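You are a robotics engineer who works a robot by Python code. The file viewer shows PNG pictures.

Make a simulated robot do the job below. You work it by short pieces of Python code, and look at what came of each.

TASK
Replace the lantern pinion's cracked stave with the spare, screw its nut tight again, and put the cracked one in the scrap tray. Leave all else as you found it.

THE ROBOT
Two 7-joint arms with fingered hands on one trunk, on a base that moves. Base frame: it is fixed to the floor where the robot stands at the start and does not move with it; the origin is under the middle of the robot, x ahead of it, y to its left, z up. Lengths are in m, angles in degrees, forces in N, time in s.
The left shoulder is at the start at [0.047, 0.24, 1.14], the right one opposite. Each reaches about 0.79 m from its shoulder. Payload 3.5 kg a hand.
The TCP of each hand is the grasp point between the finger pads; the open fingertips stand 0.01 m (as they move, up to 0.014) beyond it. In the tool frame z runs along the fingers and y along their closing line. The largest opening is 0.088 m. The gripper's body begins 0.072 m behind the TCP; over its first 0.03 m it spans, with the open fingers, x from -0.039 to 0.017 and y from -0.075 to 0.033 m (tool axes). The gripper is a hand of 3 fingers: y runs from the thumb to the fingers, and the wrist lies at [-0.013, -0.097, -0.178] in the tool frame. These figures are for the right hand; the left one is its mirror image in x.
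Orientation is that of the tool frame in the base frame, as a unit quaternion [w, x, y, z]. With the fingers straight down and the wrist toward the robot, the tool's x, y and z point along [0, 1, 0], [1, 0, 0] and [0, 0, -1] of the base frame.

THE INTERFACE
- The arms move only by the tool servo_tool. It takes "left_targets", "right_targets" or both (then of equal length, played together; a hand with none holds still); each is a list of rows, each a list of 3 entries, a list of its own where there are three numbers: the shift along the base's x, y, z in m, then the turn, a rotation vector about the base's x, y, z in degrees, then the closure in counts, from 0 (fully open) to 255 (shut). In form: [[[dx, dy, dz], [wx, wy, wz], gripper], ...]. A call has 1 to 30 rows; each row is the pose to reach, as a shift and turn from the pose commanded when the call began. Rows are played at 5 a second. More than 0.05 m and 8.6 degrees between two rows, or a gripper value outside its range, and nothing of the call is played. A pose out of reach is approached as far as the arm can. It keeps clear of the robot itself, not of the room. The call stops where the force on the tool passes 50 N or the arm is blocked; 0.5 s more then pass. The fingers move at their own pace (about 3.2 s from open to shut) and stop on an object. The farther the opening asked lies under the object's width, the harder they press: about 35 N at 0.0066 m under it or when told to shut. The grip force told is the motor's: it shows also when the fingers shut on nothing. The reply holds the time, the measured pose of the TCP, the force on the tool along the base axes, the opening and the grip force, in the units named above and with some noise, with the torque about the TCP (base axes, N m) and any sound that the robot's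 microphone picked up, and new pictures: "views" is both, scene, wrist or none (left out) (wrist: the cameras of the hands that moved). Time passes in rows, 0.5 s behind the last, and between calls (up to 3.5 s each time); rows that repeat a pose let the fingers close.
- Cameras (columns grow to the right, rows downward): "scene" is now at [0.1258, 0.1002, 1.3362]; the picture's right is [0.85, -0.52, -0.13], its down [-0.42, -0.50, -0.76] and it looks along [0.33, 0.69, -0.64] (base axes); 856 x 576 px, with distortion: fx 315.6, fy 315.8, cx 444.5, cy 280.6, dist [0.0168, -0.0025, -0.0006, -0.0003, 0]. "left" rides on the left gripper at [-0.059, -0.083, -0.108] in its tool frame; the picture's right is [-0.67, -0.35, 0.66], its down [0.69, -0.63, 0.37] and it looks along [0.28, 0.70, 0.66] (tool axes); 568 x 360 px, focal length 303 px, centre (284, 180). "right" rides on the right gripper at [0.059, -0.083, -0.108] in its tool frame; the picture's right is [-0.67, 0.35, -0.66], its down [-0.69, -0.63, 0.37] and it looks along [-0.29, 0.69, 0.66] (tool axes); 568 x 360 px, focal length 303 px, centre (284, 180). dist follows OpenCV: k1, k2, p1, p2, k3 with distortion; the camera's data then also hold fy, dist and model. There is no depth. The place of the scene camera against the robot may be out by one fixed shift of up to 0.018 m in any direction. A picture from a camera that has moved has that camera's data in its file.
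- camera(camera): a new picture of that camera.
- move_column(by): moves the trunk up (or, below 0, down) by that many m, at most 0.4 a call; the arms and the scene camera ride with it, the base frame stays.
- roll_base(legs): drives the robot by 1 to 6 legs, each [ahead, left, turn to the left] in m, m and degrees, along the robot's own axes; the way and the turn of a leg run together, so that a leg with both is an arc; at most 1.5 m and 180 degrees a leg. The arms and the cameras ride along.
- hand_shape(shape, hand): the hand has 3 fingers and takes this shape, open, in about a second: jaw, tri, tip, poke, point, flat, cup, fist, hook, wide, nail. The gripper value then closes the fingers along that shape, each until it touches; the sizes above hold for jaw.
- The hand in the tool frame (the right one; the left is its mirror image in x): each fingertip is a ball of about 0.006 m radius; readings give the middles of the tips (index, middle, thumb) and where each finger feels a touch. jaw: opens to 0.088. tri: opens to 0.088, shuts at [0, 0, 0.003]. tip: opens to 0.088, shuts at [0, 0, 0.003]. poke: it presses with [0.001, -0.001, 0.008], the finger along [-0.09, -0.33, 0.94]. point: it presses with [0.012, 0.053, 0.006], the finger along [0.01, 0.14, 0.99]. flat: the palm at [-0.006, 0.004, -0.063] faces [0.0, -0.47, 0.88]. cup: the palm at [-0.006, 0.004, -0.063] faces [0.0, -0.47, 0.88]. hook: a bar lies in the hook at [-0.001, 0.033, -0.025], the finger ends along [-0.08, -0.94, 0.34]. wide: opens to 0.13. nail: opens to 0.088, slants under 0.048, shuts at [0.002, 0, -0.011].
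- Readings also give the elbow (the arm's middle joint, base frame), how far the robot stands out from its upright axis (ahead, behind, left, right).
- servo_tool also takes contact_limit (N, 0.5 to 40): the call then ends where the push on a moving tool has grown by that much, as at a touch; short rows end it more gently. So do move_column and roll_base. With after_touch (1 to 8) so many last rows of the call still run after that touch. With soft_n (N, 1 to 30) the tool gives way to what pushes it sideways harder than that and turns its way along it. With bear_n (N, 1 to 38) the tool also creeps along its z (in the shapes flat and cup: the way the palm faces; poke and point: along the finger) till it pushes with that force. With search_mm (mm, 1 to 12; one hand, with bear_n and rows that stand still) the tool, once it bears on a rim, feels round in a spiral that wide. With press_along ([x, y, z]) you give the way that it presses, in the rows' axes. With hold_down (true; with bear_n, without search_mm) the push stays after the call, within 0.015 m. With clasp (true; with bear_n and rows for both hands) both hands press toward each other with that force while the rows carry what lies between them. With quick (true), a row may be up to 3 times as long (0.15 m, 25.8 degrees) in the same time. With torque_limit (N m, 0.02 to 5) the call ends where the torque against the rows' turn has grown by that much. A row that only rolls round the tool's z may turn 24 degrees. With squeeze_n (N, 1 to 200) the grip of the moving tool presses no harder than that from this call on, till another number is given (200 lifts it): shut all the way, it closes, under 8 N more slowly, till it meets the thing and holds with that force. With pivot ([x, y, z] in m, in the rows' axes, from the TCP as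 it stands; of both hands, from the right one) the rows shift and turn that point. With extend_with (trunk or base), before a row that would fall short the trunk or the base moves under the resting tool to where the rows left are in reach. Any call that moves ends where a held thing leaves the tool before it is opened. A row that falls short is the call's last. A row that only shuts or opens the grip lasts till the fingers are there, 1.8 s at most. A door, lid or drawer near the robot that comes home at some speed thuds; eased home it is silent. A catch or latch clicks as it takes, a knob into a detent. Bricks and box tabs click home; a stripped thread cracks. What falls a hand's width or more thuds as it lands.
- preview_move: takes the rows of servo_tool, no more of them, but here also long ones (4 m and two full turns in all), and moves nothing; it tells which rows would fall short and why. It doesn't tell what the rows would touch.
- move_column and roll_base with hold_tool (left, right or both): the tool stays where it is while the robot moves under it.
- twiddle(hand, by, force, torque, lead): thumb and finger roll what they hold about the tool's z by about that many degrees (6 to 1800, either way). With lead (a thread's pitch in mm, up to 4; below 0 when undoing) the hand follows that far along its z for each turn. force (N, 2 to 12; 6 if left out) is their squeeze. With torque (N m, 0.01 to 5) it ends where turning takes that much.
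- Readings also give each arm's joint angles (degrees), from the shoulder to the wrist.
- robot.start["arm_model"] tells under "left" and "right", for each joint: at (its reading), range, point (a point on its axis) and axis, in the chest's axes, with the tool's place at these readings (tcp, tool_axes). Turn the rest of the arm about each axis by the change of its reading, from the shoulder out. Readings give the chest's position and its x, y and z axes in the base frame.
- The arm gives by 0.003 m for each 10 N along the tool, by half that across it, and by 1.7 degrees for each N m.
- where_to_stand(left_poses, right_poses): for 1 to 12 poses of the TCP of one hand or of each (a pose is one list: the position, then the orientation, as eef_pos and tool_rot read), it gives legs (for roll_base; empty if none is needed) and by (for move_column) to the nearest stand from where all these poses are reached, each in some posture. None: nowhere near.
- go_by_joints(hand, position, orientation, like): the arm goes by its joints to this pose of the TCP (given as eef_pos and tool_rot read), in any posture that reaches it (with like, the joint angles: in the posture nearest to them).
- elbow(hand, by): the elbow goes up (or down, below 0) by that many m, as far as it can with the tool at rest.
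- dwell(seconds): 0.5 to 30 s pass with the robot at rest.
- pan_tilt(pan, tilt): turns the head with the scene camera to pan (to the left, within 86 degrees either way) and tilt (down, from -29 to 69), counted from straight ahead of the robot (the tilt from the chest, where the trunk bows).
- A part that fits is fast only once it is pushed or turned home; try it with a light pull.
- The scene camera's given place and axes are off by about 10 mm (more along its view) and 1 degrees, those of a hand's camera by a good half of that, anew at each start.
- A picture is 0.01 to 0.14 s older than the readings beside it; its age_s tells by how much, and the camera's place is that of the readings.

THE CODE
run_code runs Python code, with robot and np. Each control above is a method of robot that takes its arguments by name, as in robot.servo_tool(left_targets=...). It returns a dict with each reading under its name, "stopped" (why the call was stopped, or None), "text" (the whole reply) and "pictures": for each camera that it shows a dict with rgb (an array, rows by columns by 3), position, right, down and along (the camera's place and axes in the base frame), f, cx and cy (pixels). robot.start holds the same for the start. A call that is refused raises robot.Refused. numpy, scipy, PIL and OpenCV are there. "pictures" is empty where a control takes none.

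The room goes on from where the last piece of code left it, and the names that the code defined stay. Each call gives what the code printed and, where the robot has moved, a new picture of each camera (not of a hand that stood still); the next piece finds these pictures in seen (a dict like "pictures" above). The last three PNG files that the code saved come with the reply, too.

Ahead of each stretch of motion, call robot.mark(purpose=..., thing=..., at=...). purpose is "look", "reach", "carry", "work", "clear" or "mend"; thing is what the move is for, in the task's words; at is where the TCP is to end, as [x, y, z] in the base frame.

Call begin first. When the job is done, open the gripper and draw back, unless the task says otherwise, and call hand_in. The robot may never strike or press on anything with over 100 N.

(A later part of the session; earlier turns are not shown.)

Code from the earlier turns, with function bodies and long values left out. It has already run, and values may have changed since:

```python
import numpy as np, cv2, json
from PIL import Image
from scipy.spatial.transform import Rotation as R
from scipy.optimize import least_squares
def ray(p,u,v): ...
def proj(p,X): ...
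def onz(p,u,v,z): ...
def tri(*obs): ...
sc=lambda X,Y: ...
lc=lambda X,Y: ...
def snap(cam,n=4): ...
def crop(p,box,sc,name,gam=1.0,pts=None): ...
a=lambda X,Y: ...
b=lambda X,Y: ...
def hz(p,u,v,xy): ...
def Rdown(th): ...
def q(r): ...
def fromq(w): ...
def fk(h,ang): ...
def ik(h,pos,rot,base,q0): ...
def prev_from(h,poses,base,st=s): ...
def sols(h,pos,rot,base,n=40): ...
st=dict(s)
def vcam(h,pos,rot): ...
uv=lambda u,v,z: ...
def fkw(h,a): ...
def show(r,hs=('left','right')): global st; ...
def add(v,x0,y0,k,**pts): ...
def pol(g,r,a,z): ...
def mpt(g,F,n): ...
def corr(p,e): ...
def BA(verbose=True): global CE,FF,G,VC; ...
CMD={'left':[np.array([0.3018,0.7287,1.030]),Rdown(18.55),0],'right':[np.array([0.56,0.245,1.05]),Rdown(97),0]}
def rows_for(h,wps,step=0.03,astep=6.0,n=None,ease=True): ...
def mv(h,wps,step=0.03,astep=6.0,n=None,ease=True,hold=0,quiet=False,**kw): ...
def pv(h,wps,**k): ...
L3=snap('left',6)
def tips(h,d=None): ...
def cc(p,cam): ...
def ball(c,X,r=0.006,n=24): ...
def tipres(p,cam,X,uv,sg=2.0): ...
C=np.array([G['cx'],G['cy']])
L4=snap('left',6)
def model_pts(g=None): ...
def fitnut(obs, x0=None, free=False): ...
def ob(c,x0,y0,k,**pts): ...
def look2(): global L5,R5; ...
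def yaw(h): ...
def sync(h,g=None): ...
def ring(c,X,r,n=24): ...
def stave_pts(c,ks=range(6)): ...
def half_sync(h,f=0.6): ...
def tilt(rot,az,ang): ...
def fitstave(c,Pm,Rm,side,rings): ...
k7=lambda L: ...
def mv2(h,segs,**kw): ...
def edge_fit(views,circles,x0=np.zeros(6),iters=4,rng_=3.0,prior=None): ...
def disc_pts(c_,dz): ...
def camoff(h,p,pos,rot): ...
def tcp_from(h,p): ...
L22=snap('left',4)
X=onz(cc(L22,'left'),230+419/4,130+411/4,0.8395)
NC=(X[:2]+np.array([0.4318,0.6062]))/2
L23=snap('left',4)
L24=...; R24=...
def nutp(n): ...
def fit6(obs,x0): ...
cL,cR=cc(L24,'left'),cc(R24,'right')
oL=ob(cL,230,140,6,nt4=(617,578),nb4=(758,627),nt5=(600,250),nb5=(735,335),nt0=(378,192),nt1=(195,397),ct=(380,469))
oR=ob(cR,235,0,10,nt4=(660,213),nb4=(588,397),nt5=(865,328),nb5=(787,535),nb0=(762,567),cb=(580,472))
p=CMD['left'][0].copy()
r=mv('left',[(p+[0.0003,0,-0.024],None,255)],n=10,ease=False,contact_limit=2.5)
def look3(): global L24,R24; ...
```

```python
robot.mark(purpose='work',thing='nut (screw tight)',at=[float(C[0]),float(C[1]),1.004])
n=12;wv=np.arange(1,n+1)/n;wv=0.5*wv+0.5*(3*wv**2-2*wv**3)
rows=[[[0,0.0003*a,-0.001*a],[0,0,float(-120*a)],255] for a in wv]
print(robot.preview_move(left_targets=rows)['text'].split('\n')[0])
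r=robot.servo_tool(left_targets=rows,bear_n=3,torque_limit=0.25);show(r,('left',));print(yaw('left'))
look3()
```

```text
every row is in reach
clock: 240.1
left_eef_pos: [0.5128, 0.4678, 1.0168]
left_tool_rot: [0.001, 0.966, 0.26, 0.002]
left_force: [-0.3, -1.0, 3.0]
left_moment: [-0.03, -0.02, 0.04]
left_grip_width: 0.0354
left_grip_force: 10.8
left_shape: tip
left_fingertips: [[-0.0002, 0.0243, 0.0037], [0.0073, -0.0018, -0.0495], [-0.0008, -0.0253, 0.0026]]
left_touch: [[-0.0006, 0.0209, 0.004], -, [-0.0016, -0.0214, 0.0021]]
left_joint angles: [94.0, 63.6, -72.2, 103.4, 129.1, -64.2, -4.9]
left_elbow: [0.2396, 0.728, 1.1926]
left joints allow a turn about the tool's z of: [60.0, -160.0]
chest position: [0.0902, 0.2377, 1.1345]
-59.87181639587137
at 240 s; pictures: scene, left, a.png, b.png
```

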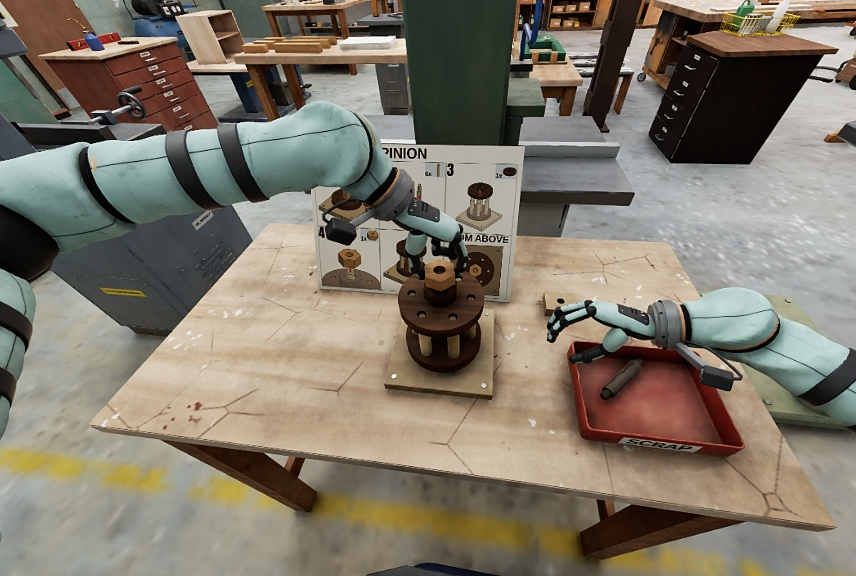

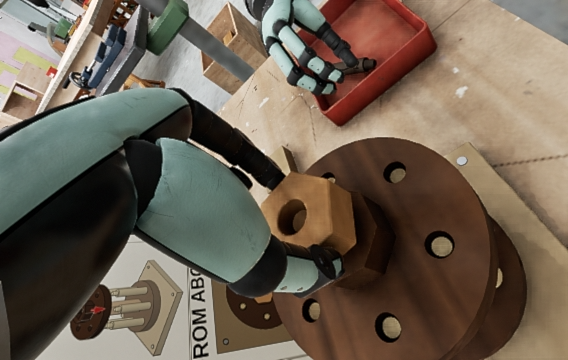

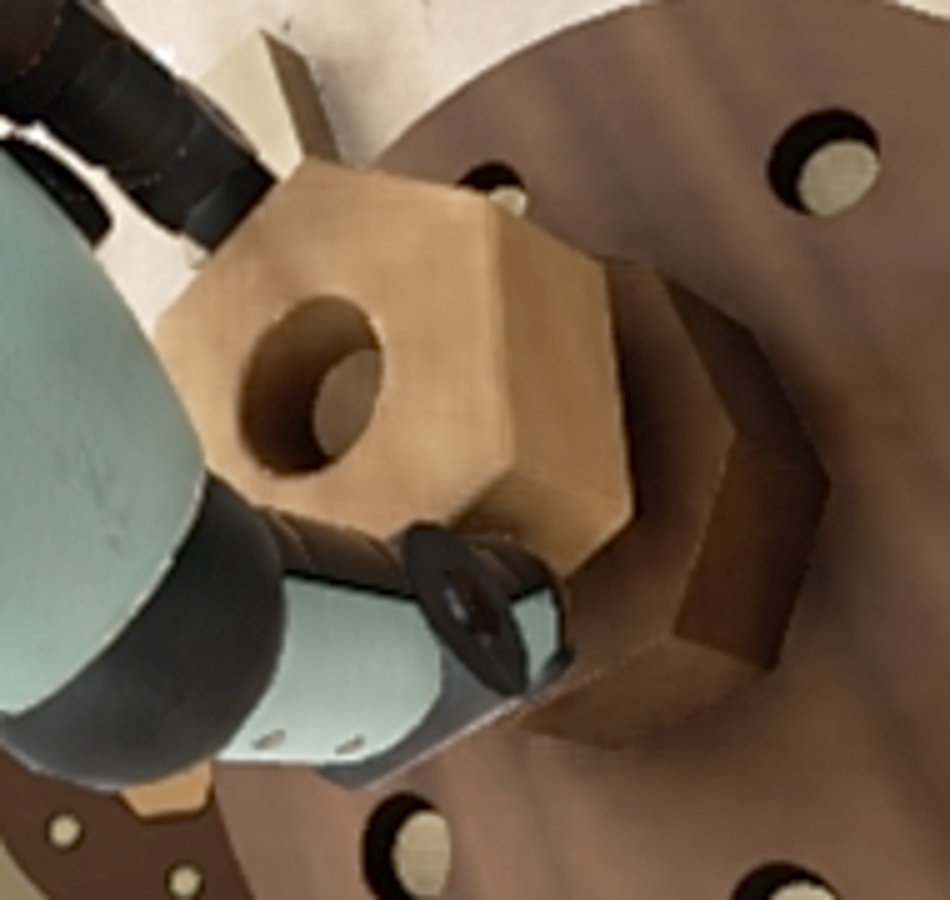

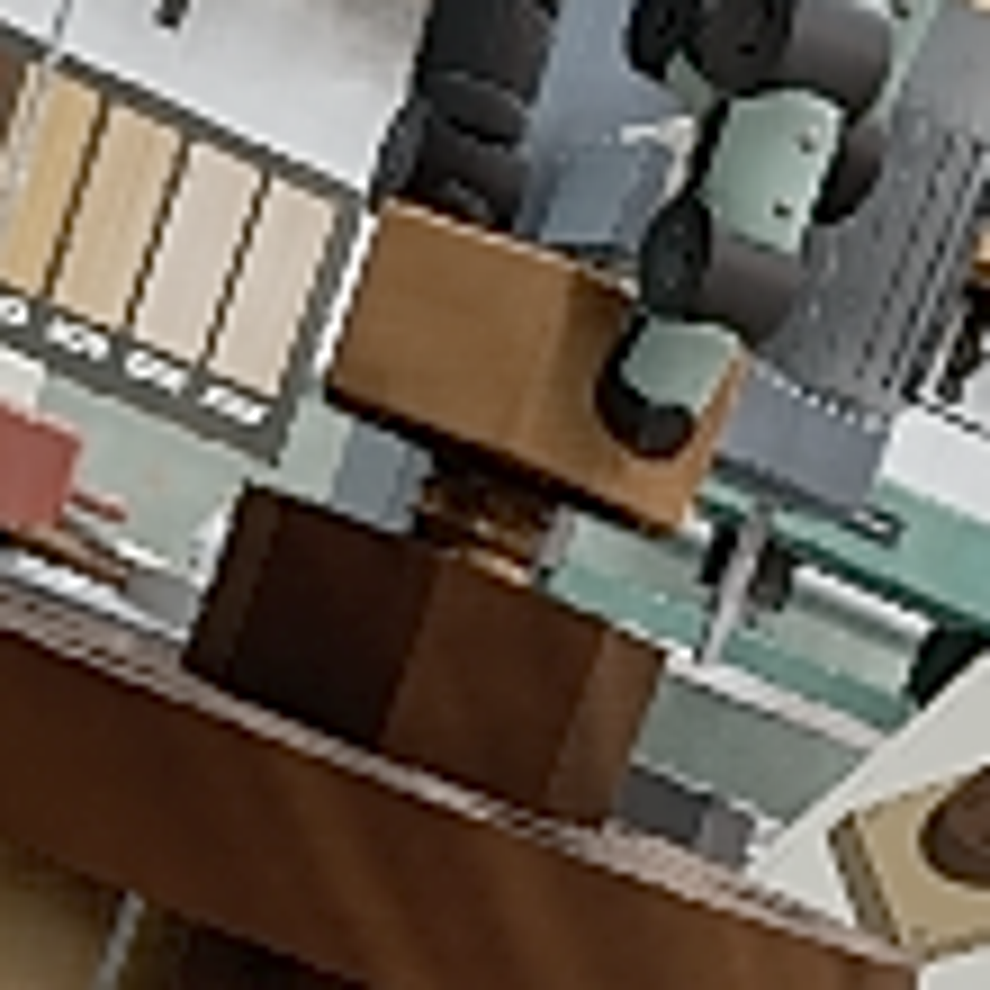

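```python
def easew(n): w_=np.arange(1,n+1)/n;return 0.5*w_+0.5*(3*w_**2-2*w_**3)
CX=np.array([0.5124,0.4685])
def upd(r):
    global st
    st={**st,**{k:v for k,v in r.items() if k!='pictures'}}
def line(tag,r):
    extra=[l for l in r['text'].split('\n') if 'sound' in l or 'heard' in l or 'stopped' in l]
    print(tag,r['clock'],r['left_eef_pos'],round(yaw('left'),1),'F',r['left_force'],'M',r['left_moment'],'w',r['left_grip_width'],r['left_grip_force'],extra)
def regrip(ang=120,extra=0.0,sq=11):
    dz=max(st['left_force'][2],0)*0.00015+0.00045-extra;dxy=0.4*(CX-np.array(st['left_eef_pos'][:2]))
    rows=[[[0,0,0],[0,0,0],95]]+[[[float(dxy[0]*a),float(dxy[1]*a),float(dz*a)],[0,0,float(ang*a)],95] for a in easew(max(3,int(abs(ang)/13)))]
    rows.append([rows[-1][0],rows[-1][1],95]);rows.append([rows[-1][0],rows[-1][1],255])
    r=robot.servo_tool(left_targets=rows,squeeze_n=sq);upd(r);line('grip',r);return r
def stroke(ang=120,tl=0.2,n=11):
    r=robot.servo_tool(left_targets=[[[0,0,float(-0.003*ang/360*a)],[0,0,float(-ang*a)],255] for a in easew(n)],bear_n=3,torque_limit=tl);upd(r);line('turn',r);return r
for i in range(3):
    r=regrip(extra=0.001 if i<2 else 0)
    if r['stopped'] or not 0.033<r['left_grip_width']<0.039: break
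    r=stroke()
    if r['stopped']: break
look3()
```

```text
grip 245.2 [0.5126, 0.4679, 1.0143] 59.9 F [-0.5, 0.0, 0.3] M [0.02, 0.03, -0.06] w 0.0362 10.8 []
turn 247.9 [0.5122, 0.4682, 1.0126] -60.3 F [1.0, -1.5, 3.3] M [-0.05, 0.03, 0.01] w 0.0362 10.9 []
grip 252.9 [0.512, 0.47, 1.012] 59.9 F [-0.8, 0.3, 0.7] M [0.02, 0.03, -0.01] w 0.0362 11.2 []
turn 255.7 [0.5122, 0.4695, 1.0095] -60.0 F [1.4, -0.7, 4.6] M [0.02, -0.02, 0.03] w 0.0354 10.6 []
grip 260.7 [0.5134, 0.4705, 1.0092] 59.9 F [0.4, 0.3, -1.1] M [-0.02, 0.03, 0.03] w 0.0366 11.0 []
turn 263.3 [0.5123, 0.4694, 1.0069] -60.3 F [0.1, -1.6, 3.0] M [0.0, 0.02, 0.02] w 0.0361 10.4 []
at 263 s; pictures: scene, left, a.png, b.png
```

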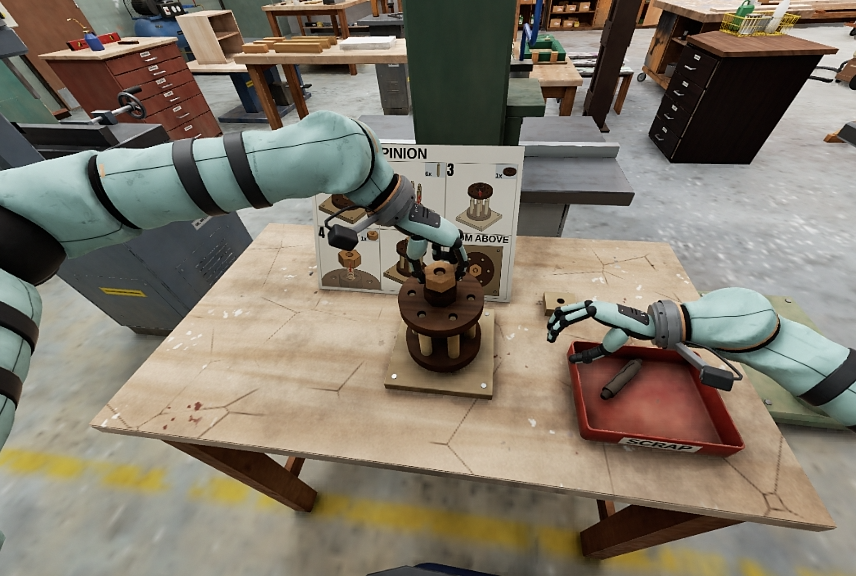

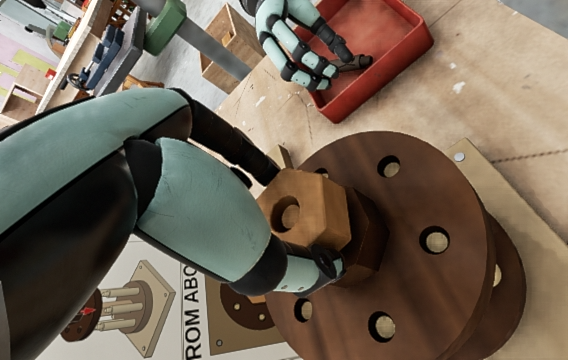

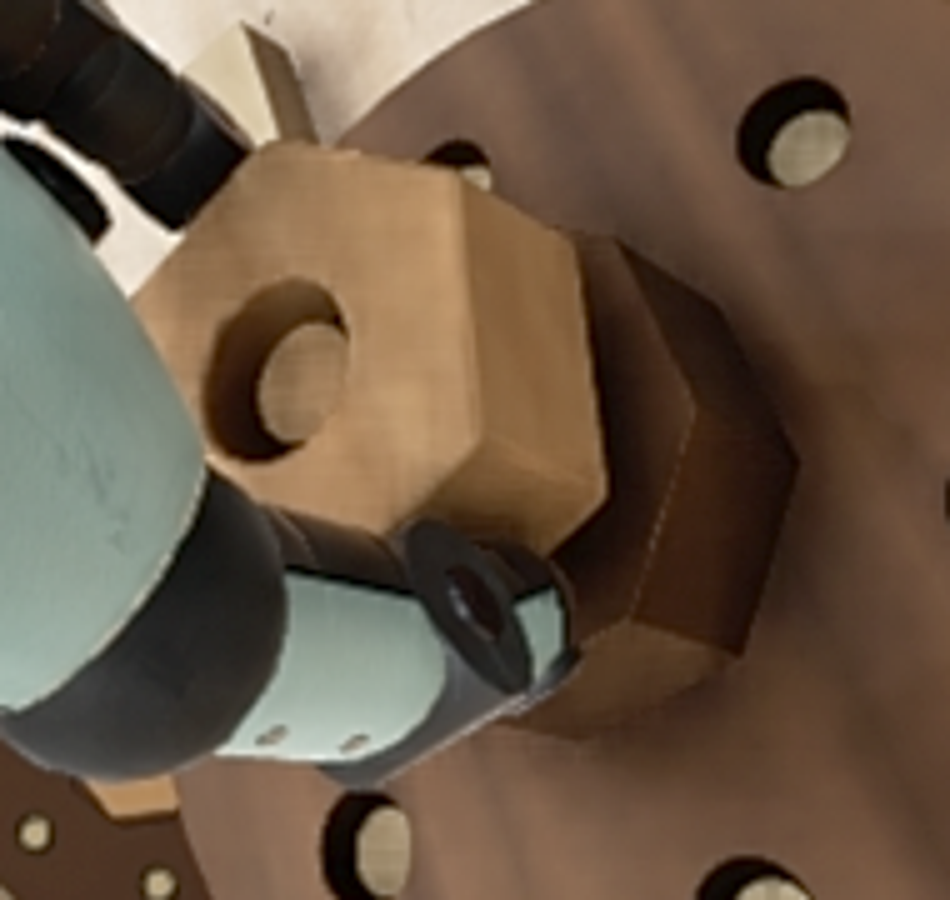

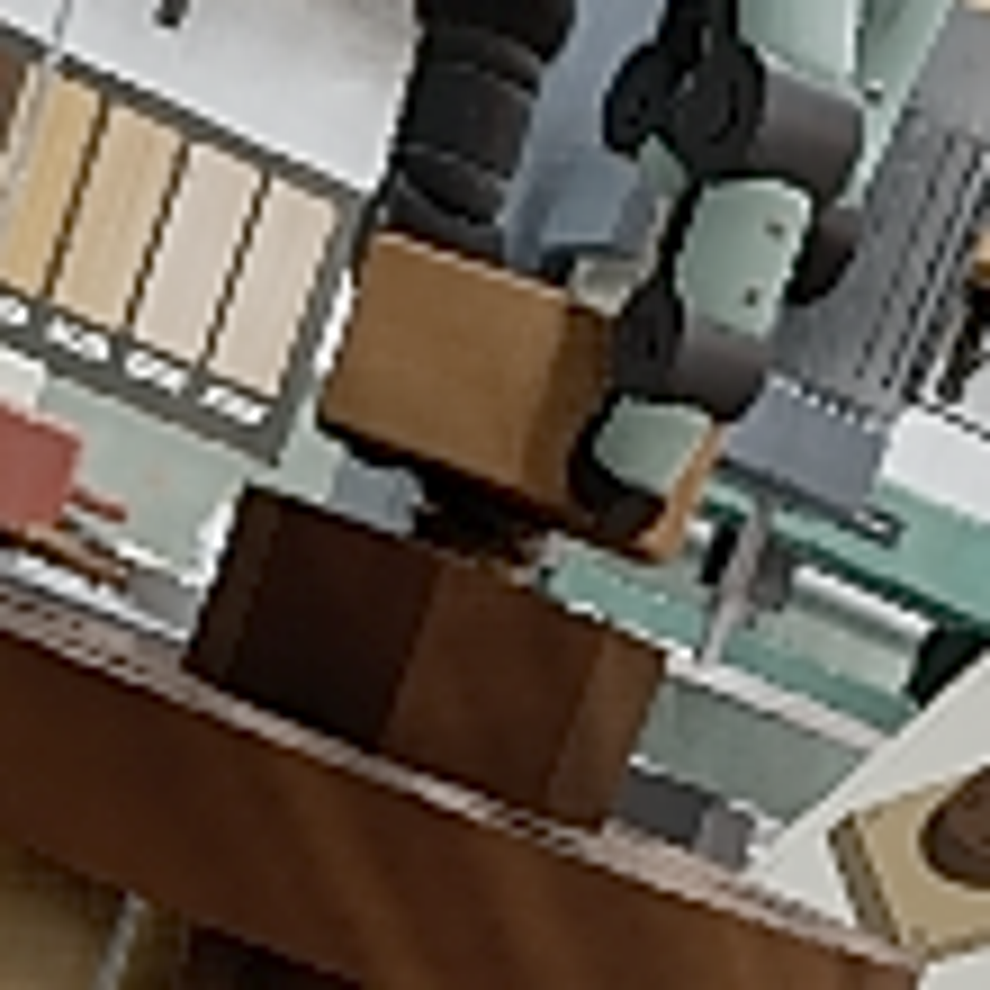

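```python
nb=0.9972
for i in range(6):
    r=regrip(extra=st['left_eef_pos'][2]-0.0003-(nb+0.014))
    if r['stopped'] or not 0.033<r['left_grip_width']<0.039: break
    r=stroke(tl=0.18,n=11 if i<5 else 14);nb-=0.001
    if r['stopped']: break
look3()
```

```text
grip 268.3 [0.5129, 0.4692, 1.0124] 60.0 F [-0.1, 0.3, -0.5] M [0.03, 0.0, -0.01] w 0.0364 10.7 []
turn 270.9 [0.5119, 0.4692, 1.0104] -60.2 F [1.4, -2.7, 2.1] M [-0.02, -0.05, 0.04] w 0.036 10.5 []
grip 275.8 [0.5123, 0.4695, 1.0089] 59.5 F [-0.5, 0.9, 0.0] M [-0.01, -0.02, 0.05] w 0.0369 11.1 []
turn 278.5 [0.5119, 0.4691, 1.0086] -60.3 F [-2.0, -2.3, 2.0] M [-0.02, 0.03, 0.05] w 0.0362 10.7 []
grip 284.2 [0.5127, 0.4678, 1.0079] 59.9 F [-0.3, 0.6, 0.2] M [0.0, -0.02, 0.01] w 0.0368 10.8 []
turn 286.8 [0.5128, 0.4677, 1.0058] -60.0 F [-1.6, 0.6, 4.2] M [0.0, 0.01, 0.04] w 0.0365 11.0 []
grip 292.6 [0.5122, 0.4683, 1.0086] 60.0 F [-0.6, 0.6, 0.3] M [0.01, 0.03, 0.05] w 0.0353 11.5 []
turn 295.3 [0.5131, 0.4692, 1.0068] -60.0 F [1.9, -1.8, 3.2] M [0.0, -0.01, 0.06] w 0.0357 10.9 []
grip 300.2 [0.5131, 0.4692, 1.0066] 60.0 F [0.2, 1.0, 0.2] M [0.0, 0.01, 0.04] w 0.0369 10.5 []
turn 302.9 [0.5141, 0.4687, 1.0051] -60.1 F [0.7, -0.7, 3.5] M [-0.01, 0.0, -0.02] w 0.0363 11.3 []
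grip 307.8 [0.5121, 0.4686, 1.0056] 59.9 F [0.4, 0.2, -1.0] M [-0.01, 0.03, -0.01] w 0.0365 11.1 []
turn 311.0 [0.5133, 0.4683, 1.0039] -60.2 F [1.6, -0.2, 3.2] M [-0.03, -0.03, 0.03] w 0.0365 10.9 []
at 311 s; pictures: scene, left, a.png, b.png
```

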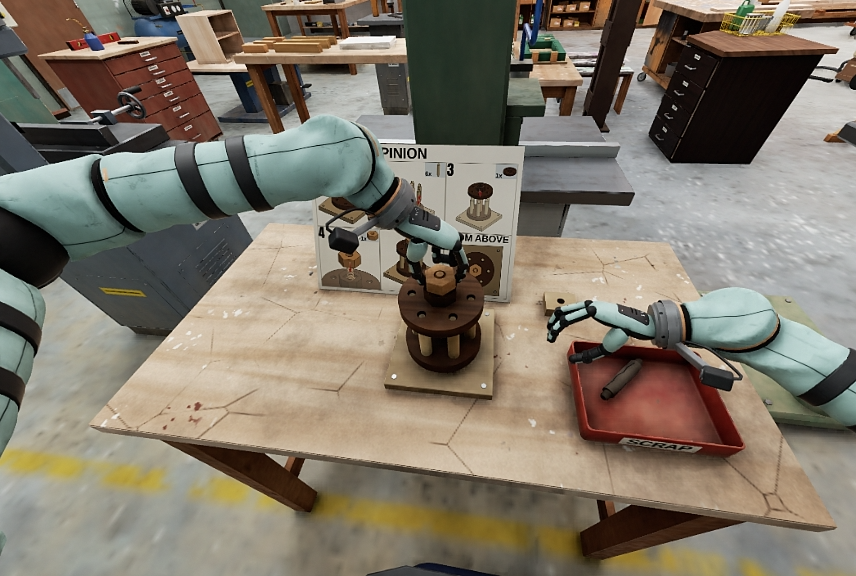

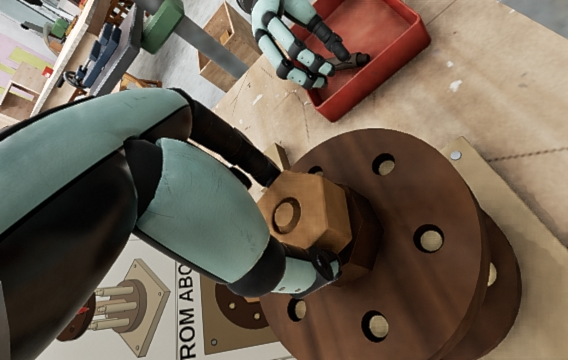

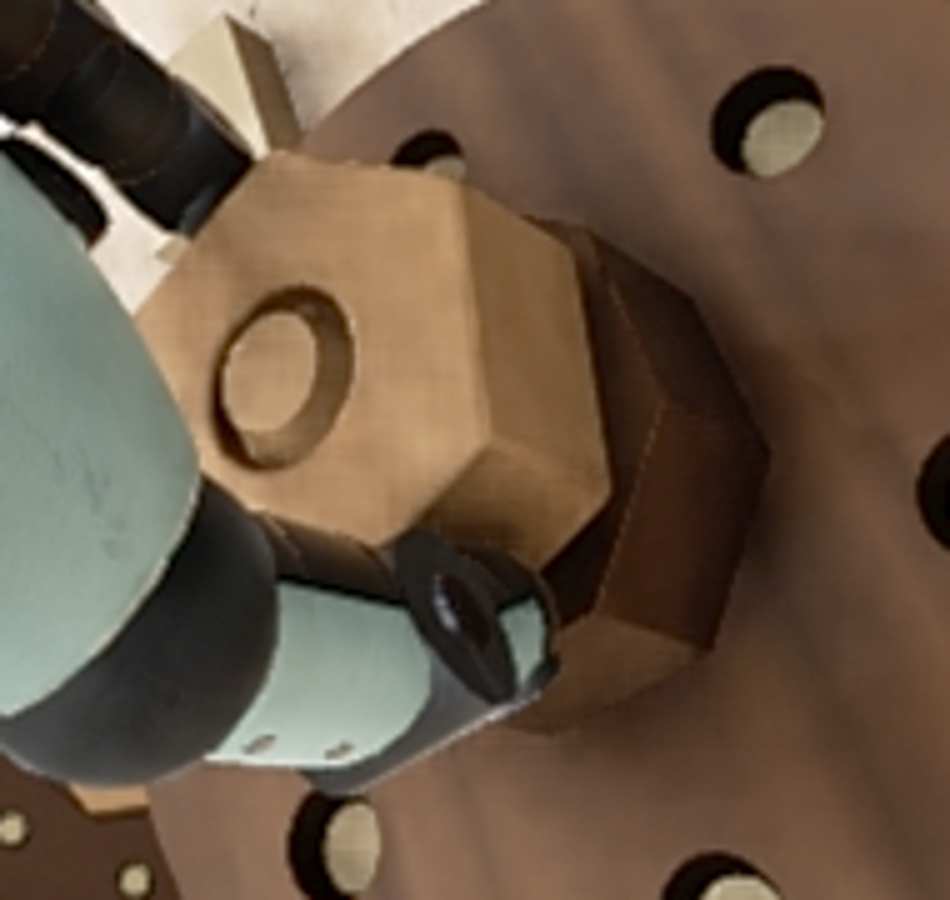

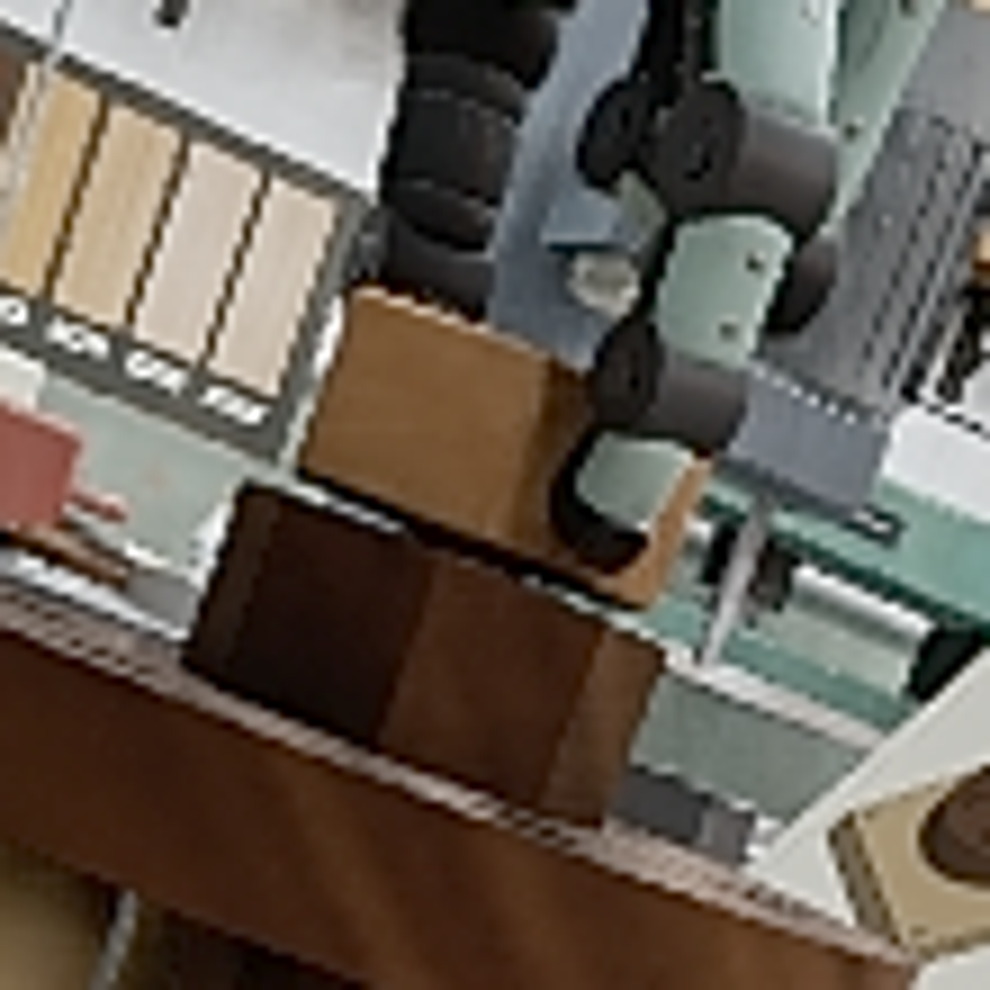

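```python
nb=0.9922
for i in range(3):
    r=regrip(extra=st['left_eef_pos'][2]-0.0003-(nb+0.0145),sq=11 if i==0 else 20)
    if r['stopped'] or not 0.031<r['left_grip_width']<0.039: break
    r=stroke(tl=0.18,n=14 if i==0 else 22);nb=max(nb-0.001,0.990)
    if r['stopped']: break
print(r['text'])
look3()
```

```text
grip 316.3 [0.5113, 0.4695, 1.005] 59.9 F [0.3, 1.5, -0.3] M [-0.01, -0.03, -0.02] w 0.0373 11.2 []
turn 319.5 [0.5104, 0.4693, 1.0053] -60.2 F [0.5, 1.2, 3.4] M [0.05, 0.03, 0.06] w 0.0351 11.3 []
grip 325.5 [0.5128, 0.4677, 1.0054] 59.7 F [1.4, 1.4, 0.0] M [-0.03, -0.04, -0.05] w 0.0325 19.8 []
turn 330.3 [0.5114, 0.4676, 1.0023] -60.2 F [0.4, -1.8, 3.2] M [0.01, -0.01, 0.05] w 0.0317 19.4 []
grip 335.3 [0.5125, 0.4691, 1.0045] 59.7 F [-1.2, 1.2, 0.4] M [-0.01, 0.0, 0.01] w 0.0339 19.9 []
turn 337.3 [0.5121, 0.4696, 1.0041] 36.4 F [-1.2, 0.2, 1.7] M [0.0, 0.0, 0.19] w 0.0323 19.7 ['stopped in row 6 (left hand): the torque grew by the amount asked; the commanded pose is now the measured one']
clock: 337.3
left_eef_pos: [0.5121, 0.4696, 1.0041]
left_tool_rot: [-0.002, 0.451, 0.893, 0.0]
left_force: [-1.2, 0.2, 1.7]
left_moment: [0.0, 0.0, 0.19]
left_grip_width: 0.0323
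left_grip_force: 19.7
left_shape: tip
left_fingertips: [[0.0009, 0.0241, 0.0033], [0.0069, -0.0025, -0.0498], [-0.0034, -0.0248, 0.0026]]
left_touch: [[-0.0004, 0.0202, 0.0033], -, [-0.0021, -0.0213, 0.0021]]
left_joint angles: [119.1, 51.2, -97.6, 116.6, 101.0, -96.0, 140.2]
left_elbow: [0.2821, 0.6521, 1.2764]
right_eef_pos: [0.535, 0.2794, 0.919]
right_tool_rot: [-0.229, 0.03, 0.931, 0.282]
right_force: [-0.7, 0.9, 0.7]
right_moment: [0.01, -0.01, -0.02]
right_grip_width: 0.0328
right_grip_force: 0.0
right_shape: jaw
right_fingertips: [[0.0056, 0.0218, 0.0034], [-0.0093, 0.0217, 0.0031], [0.0003, -0.0219, 0.0015]]
right_joint angles: [43.7, 60.1, -41.8, 102.4, -59.3, 50.6, 120.5]
right_elbow: [0.4402, -0.1356, 1.0153]
left joints allow a turn about the tool's z of: [150.0, -70.0]
trunk travel left (down, up): [-0.211, 0.244]
robot x, y, heading: [0.072, 0.2304, 18.6]
stands out: [0.538, 0.258, 0.399, 0.542]
chest position: [0.0902, 0.2389, 1.1343]
chest axes: [[0.9361, 0.3132, -0.1602], [-0.3173, 0.9483, 0.0005], [0.1521, 0.0504, 0.9871]]
head pan, tilt: [8.0, 36.1]
stopped in row 6 (left hand): the torque grew by the amount asked; the commanded pose is now the measured one
at 337 s; pictures: scene, left, a.png, b.png
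```

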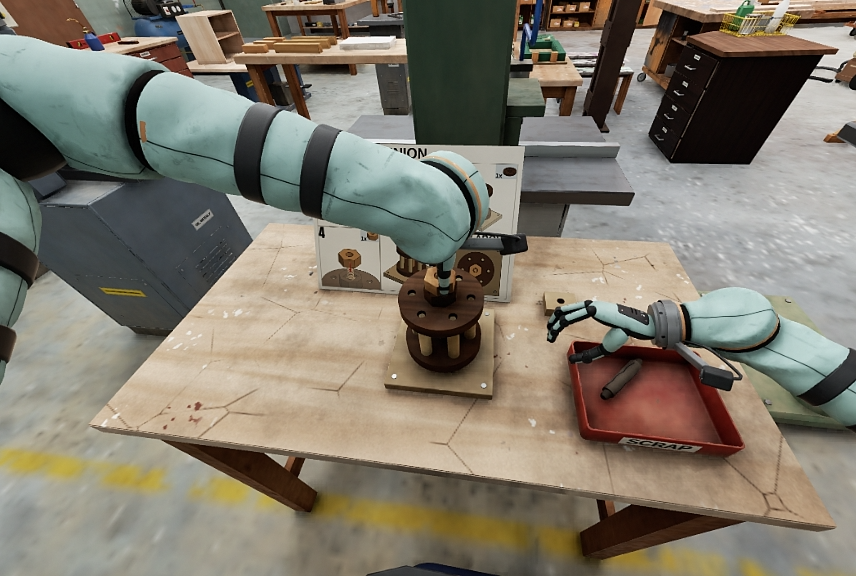

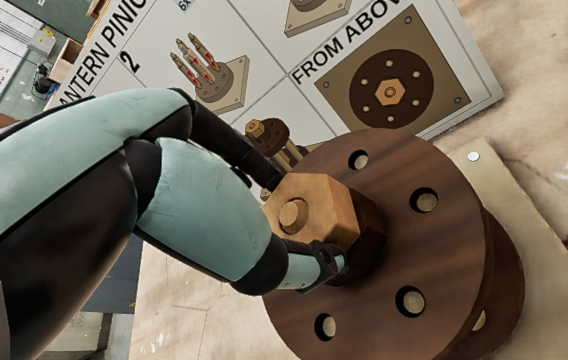

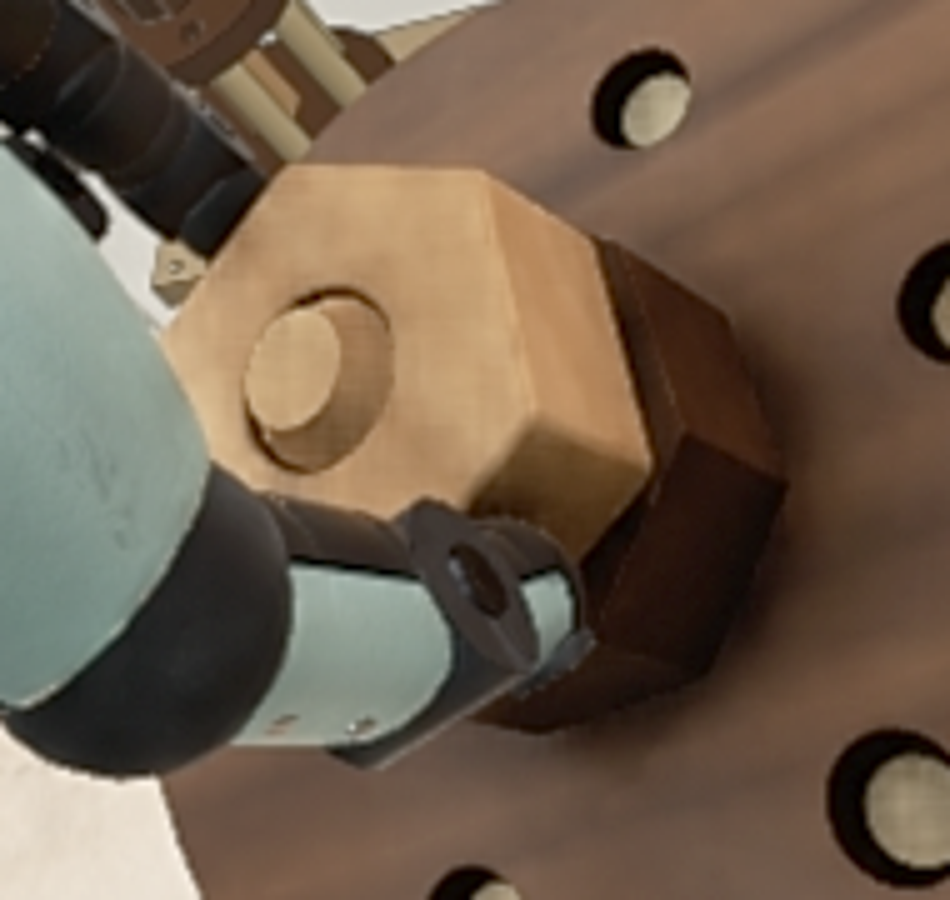

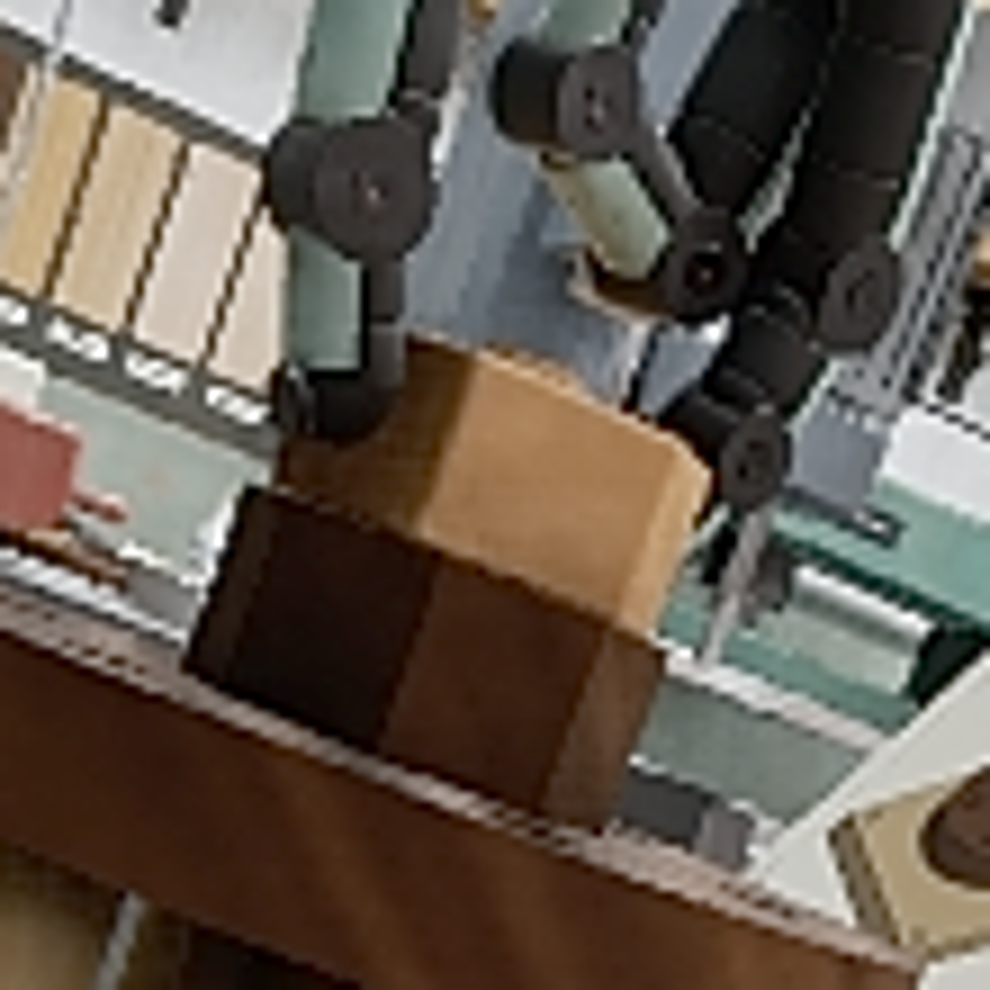

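```python
cL,cR=cc(L24,'left'),cc(R24,'right')
print(fit6(ob(cL,230,140,5,nt4=(537,418),nb4=(654,467),nt5=(486,171),nb5=(594,240),nt0=(288,164)),[.512,.469,.99,0,0,19]))
print(fitnut(ob(cL,230,140,5,nt4=(537,418),nb4=(654,467),nt5=(486,171),nb5=(594,240),nt0=(288,164)),[19,0,0,0],True))
print(fitnut(ob(cR,230,20,9,nt4=(476,357),nb4=(412,533),nt5=(672,431),nb5=(608,616),nt0=(712,470)),[19,0]))
crop(L24,(230,140,420,320),5,'a.png',0.7,proj(cL,model_pts()))
```

```text
(array([ 0.513 ,  0.4685,  0.9898, -0.0904, -0.4961, 16.1777]), array([ 0.4, -0.1, -0. ,  0.5, -0.6, -0.1, -0.4, -0.3,  0.6, -0.1]))
(array([16.3406, -0.    ,  0.0006, -0.0007]), np.float64(0.4099584973027738))
(array([15.4342, -0.001 ]), np.float64(0.6370788497416484))
at 337 s; pictures: a.png
```

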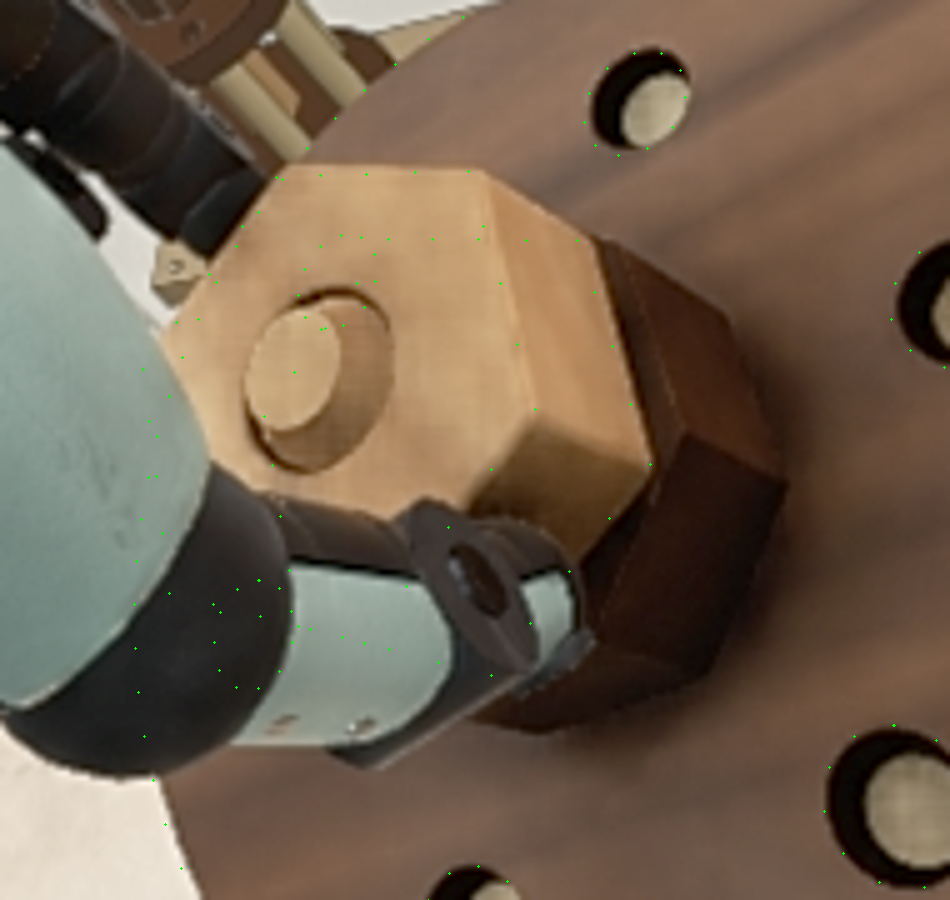

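```python
r=robot.servo_tool(left_targets=[[[0,0,0],[0,0,-2.0*(i+1)],255] for i in range(14)],squeeze_n=30,torque_limit=0.25);upd(r);line('snug',r);show(r,('left',))
look3();crop(L24,(230,140,420,320),5,'a.png',0.7,proj(cc(L24,'left'),model_pts()))
```

```text
snug 339.5 [0.5121, 0.4694, 1.0041] 27.7 F [0.0, 0.8, 2.3] M [-0.03, 0.09, 0.43] w 0.0302 29.7 ['stopped in row 6 (left hand): the torque grew by the amount asked; the commanded pose is now the measured one']
clock: 339.5
left_eef_pos: [0.5121, 0.4694, 1.0041]
left_tool_rot: [-0.003, 0.517, 0.856, 0.004]
left_force: [0.0, 0.8, 2.3]
left_moment: [-0.03, 0.09, 0.43]
left_grip_width: 0.0302
left_grip_force: 29.7
left_shape: tip
left_fingertips: [[0.0011, 0.0233, 0.0025], [0.0069, -0.0025, -0.0498], [-0.0028, -0.0241, 0.0029]]
left_touch: [[0.001, 0.0214, 0.0026], -, [-0.0018, -0.0214, 0.002]]
left_joint angles: [116.1, 54.2, -94.8, 118.5, 96.0, -92.0, 130.2]
left_elbow: [0.2791, 0.6653, 1.2655]
left joints allow a turn about the tool's z of: [140.0, -80.0]
chest position: [0.0902, 0.2387, 1.1344]
stopped in row 6 (left hand): the torque grew by the amount asked; the commanded pose is now the measured one
at 339 s; pictures: scene, left, b.png, a.png
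```

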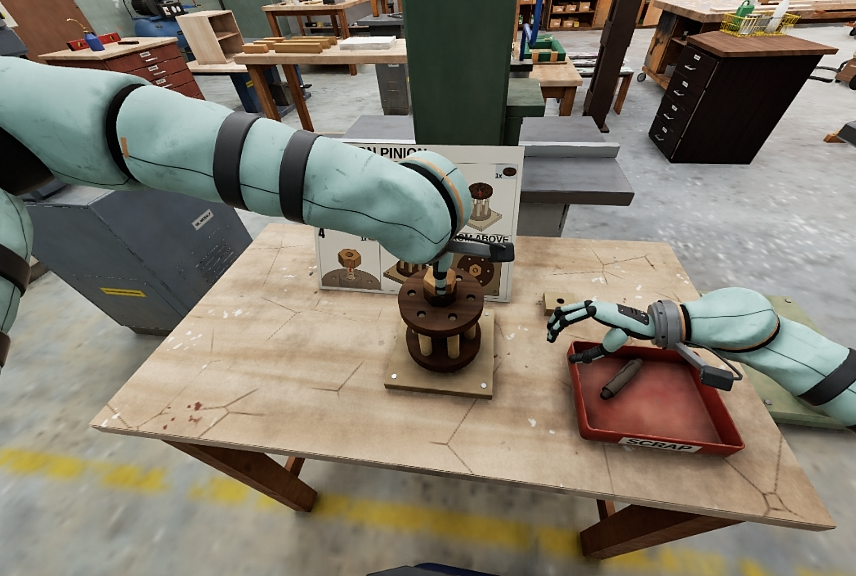

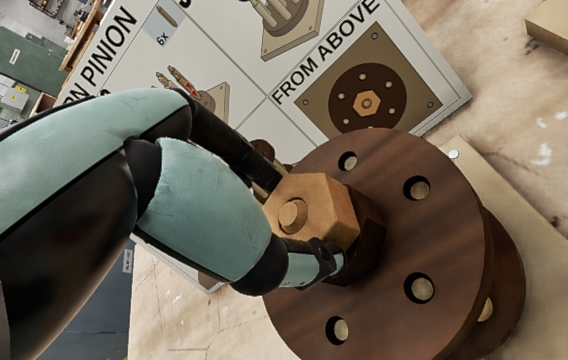

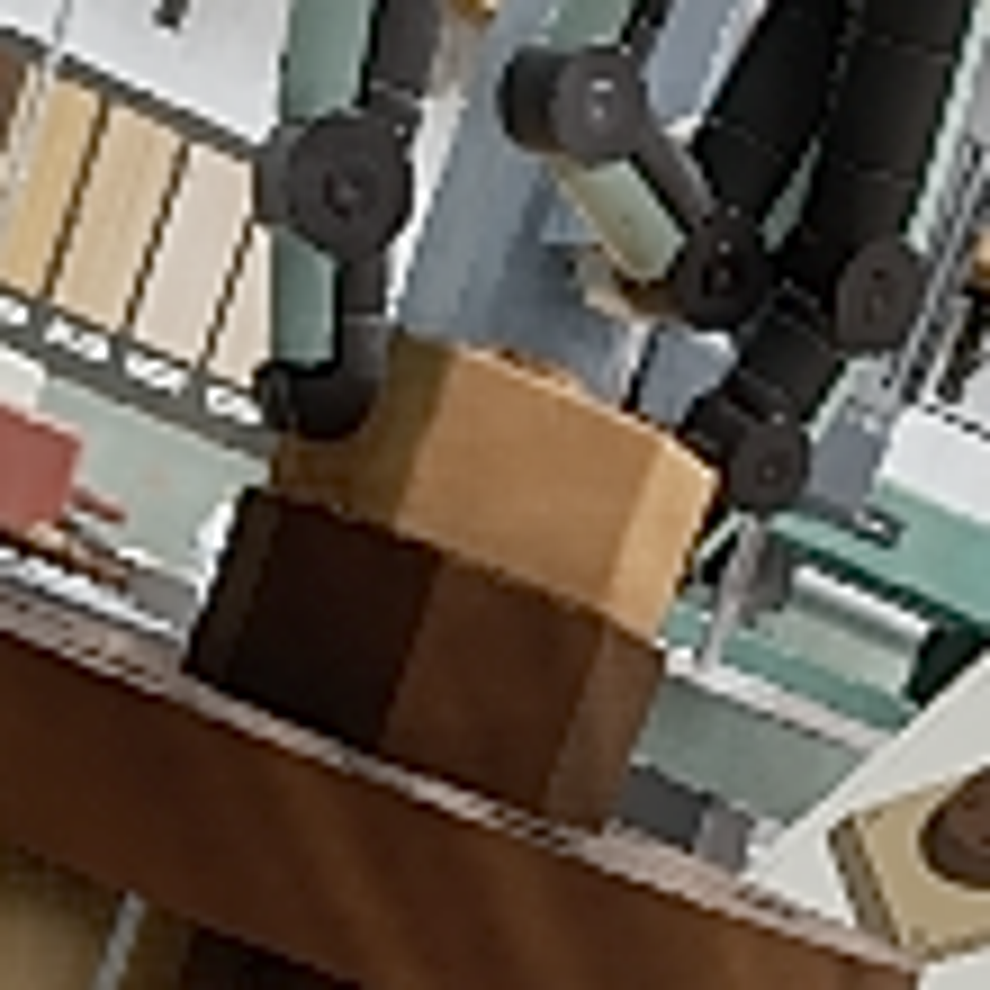

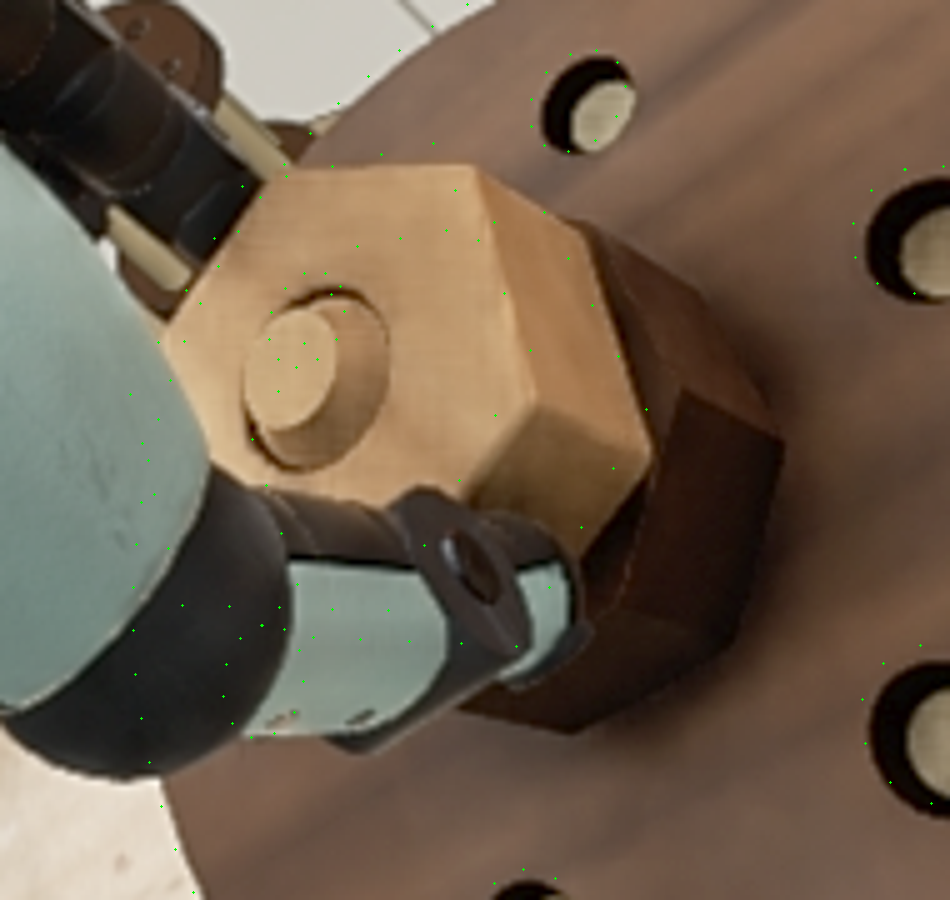

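```python
def rect(c_,img,z,half=0.028,n=400):
    xs=np.linspace(-half,half,n);XX,YY=np.meshgrid(xs,xs[::-1]);P=np.stack([C[0]+XX.ravel(),C[1]+YY.ravel(),np.full(n*n,z)],1);u=proj(c_,P).astype(np.float32)-0.5
    o=cv2.remap(img,u[:,0].reshape(n,n),u[:,1].reshape(n,n),cv2.INTER_CUBIC).astype(np.float32)
    g_=o[...,2]/(o[...,0]+1);m=np.median(g_[(XX**2+YY**2<0.02**2)&(XX**2+YY**2>0.01**2)])
    return np.vstack([o,np.dstack([np.clip(128+(g_-m)*2000,0,255)]*3)]).astype(np.uint8)
Lx=snap('left',10)
Image.fromarray(np.hstack([rect(VC['L3'],L3['rgb'],G['znt']),rect(VC['L4'],L4['rgb'],G['znt']),rect(cc(Lx,'left'),Lx['rgb'],G['znt'])])).save('a.png')
```

```text
at 339 s; pictures: a.png
```

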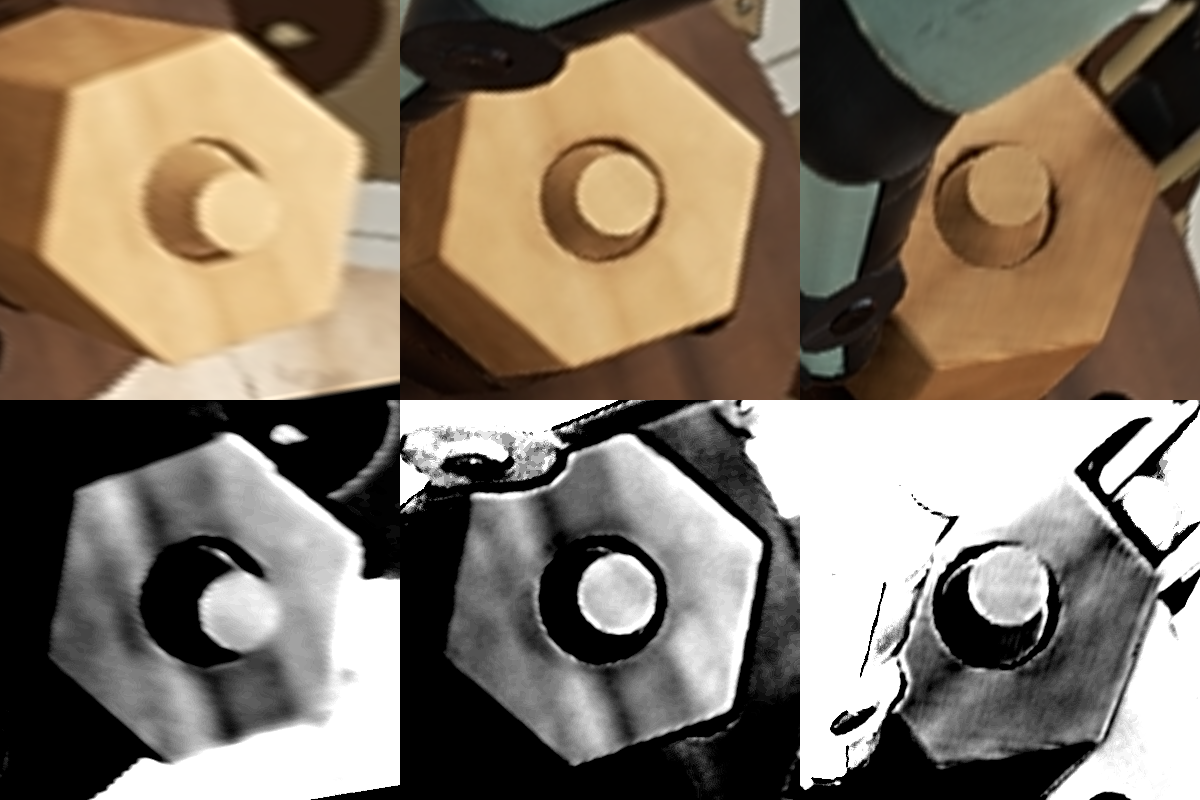

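```python
r=robot.servo_tool(left_targets=[[[0,0,0],[0,0,-1.5*(i+1)],255] for i in range(9)],squeeze_n=33,torque_limit=0.22);upd(r);line('snug',r);show(r,('left',))
look3();crop(L24,(230,140,420,320),5,'a.png',0.7,proj(cc(L24,'left'),model_pts()))
```

```text
snug 341.2 [0.5111, 0.4703, 1.0049] 23.6 F [-0.9, -2.9, 0.9] M [-0.04, 0.03, 0.62] w 0.0292 32.9 ['stopped in row 5 (left hand): the torque grew by the amount asked; the commanded pose is now the measured one']
clock: 341.2
left_eef_pos: [0.5111, 0.4703, 1.0049]
left_tool_rot: [-0.005, 0.548, 0.837, 0.005]
left_force: [-0.9, -2.9, 0.9]
left_moment: [-0.04, 0.03, 0.62]
left_grip_width: 0.0292
left_grip_force: 32.9
left_shape: tip
left_fingertips: [[0.0016, 0.0242, 0.0028], [0.0069, -0.0025, -0.0498], [-0.002, -0.0239, 0.0021]]
left_touch: [[0.0007, 0.0221, 0.0028], -, [-0.001, -0.0209, 0.0017]]
left_joint angles: [114.8, 55.4, -93.6, 119.2, 94.2, -90.0, 125.2]
left_elbow: [0.2742, 0.675, 1.2636]
left joints allow a turn about the tool's z of: [140.0, -80.0]
chest position: [0.0895, 0.2368, 1.1331]
stopped in row 5 (left hand): the torque grew by the amount asked; the commanded pose is now the measured one
at 341 s; pictures: scene, left, b.png, a.png
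```

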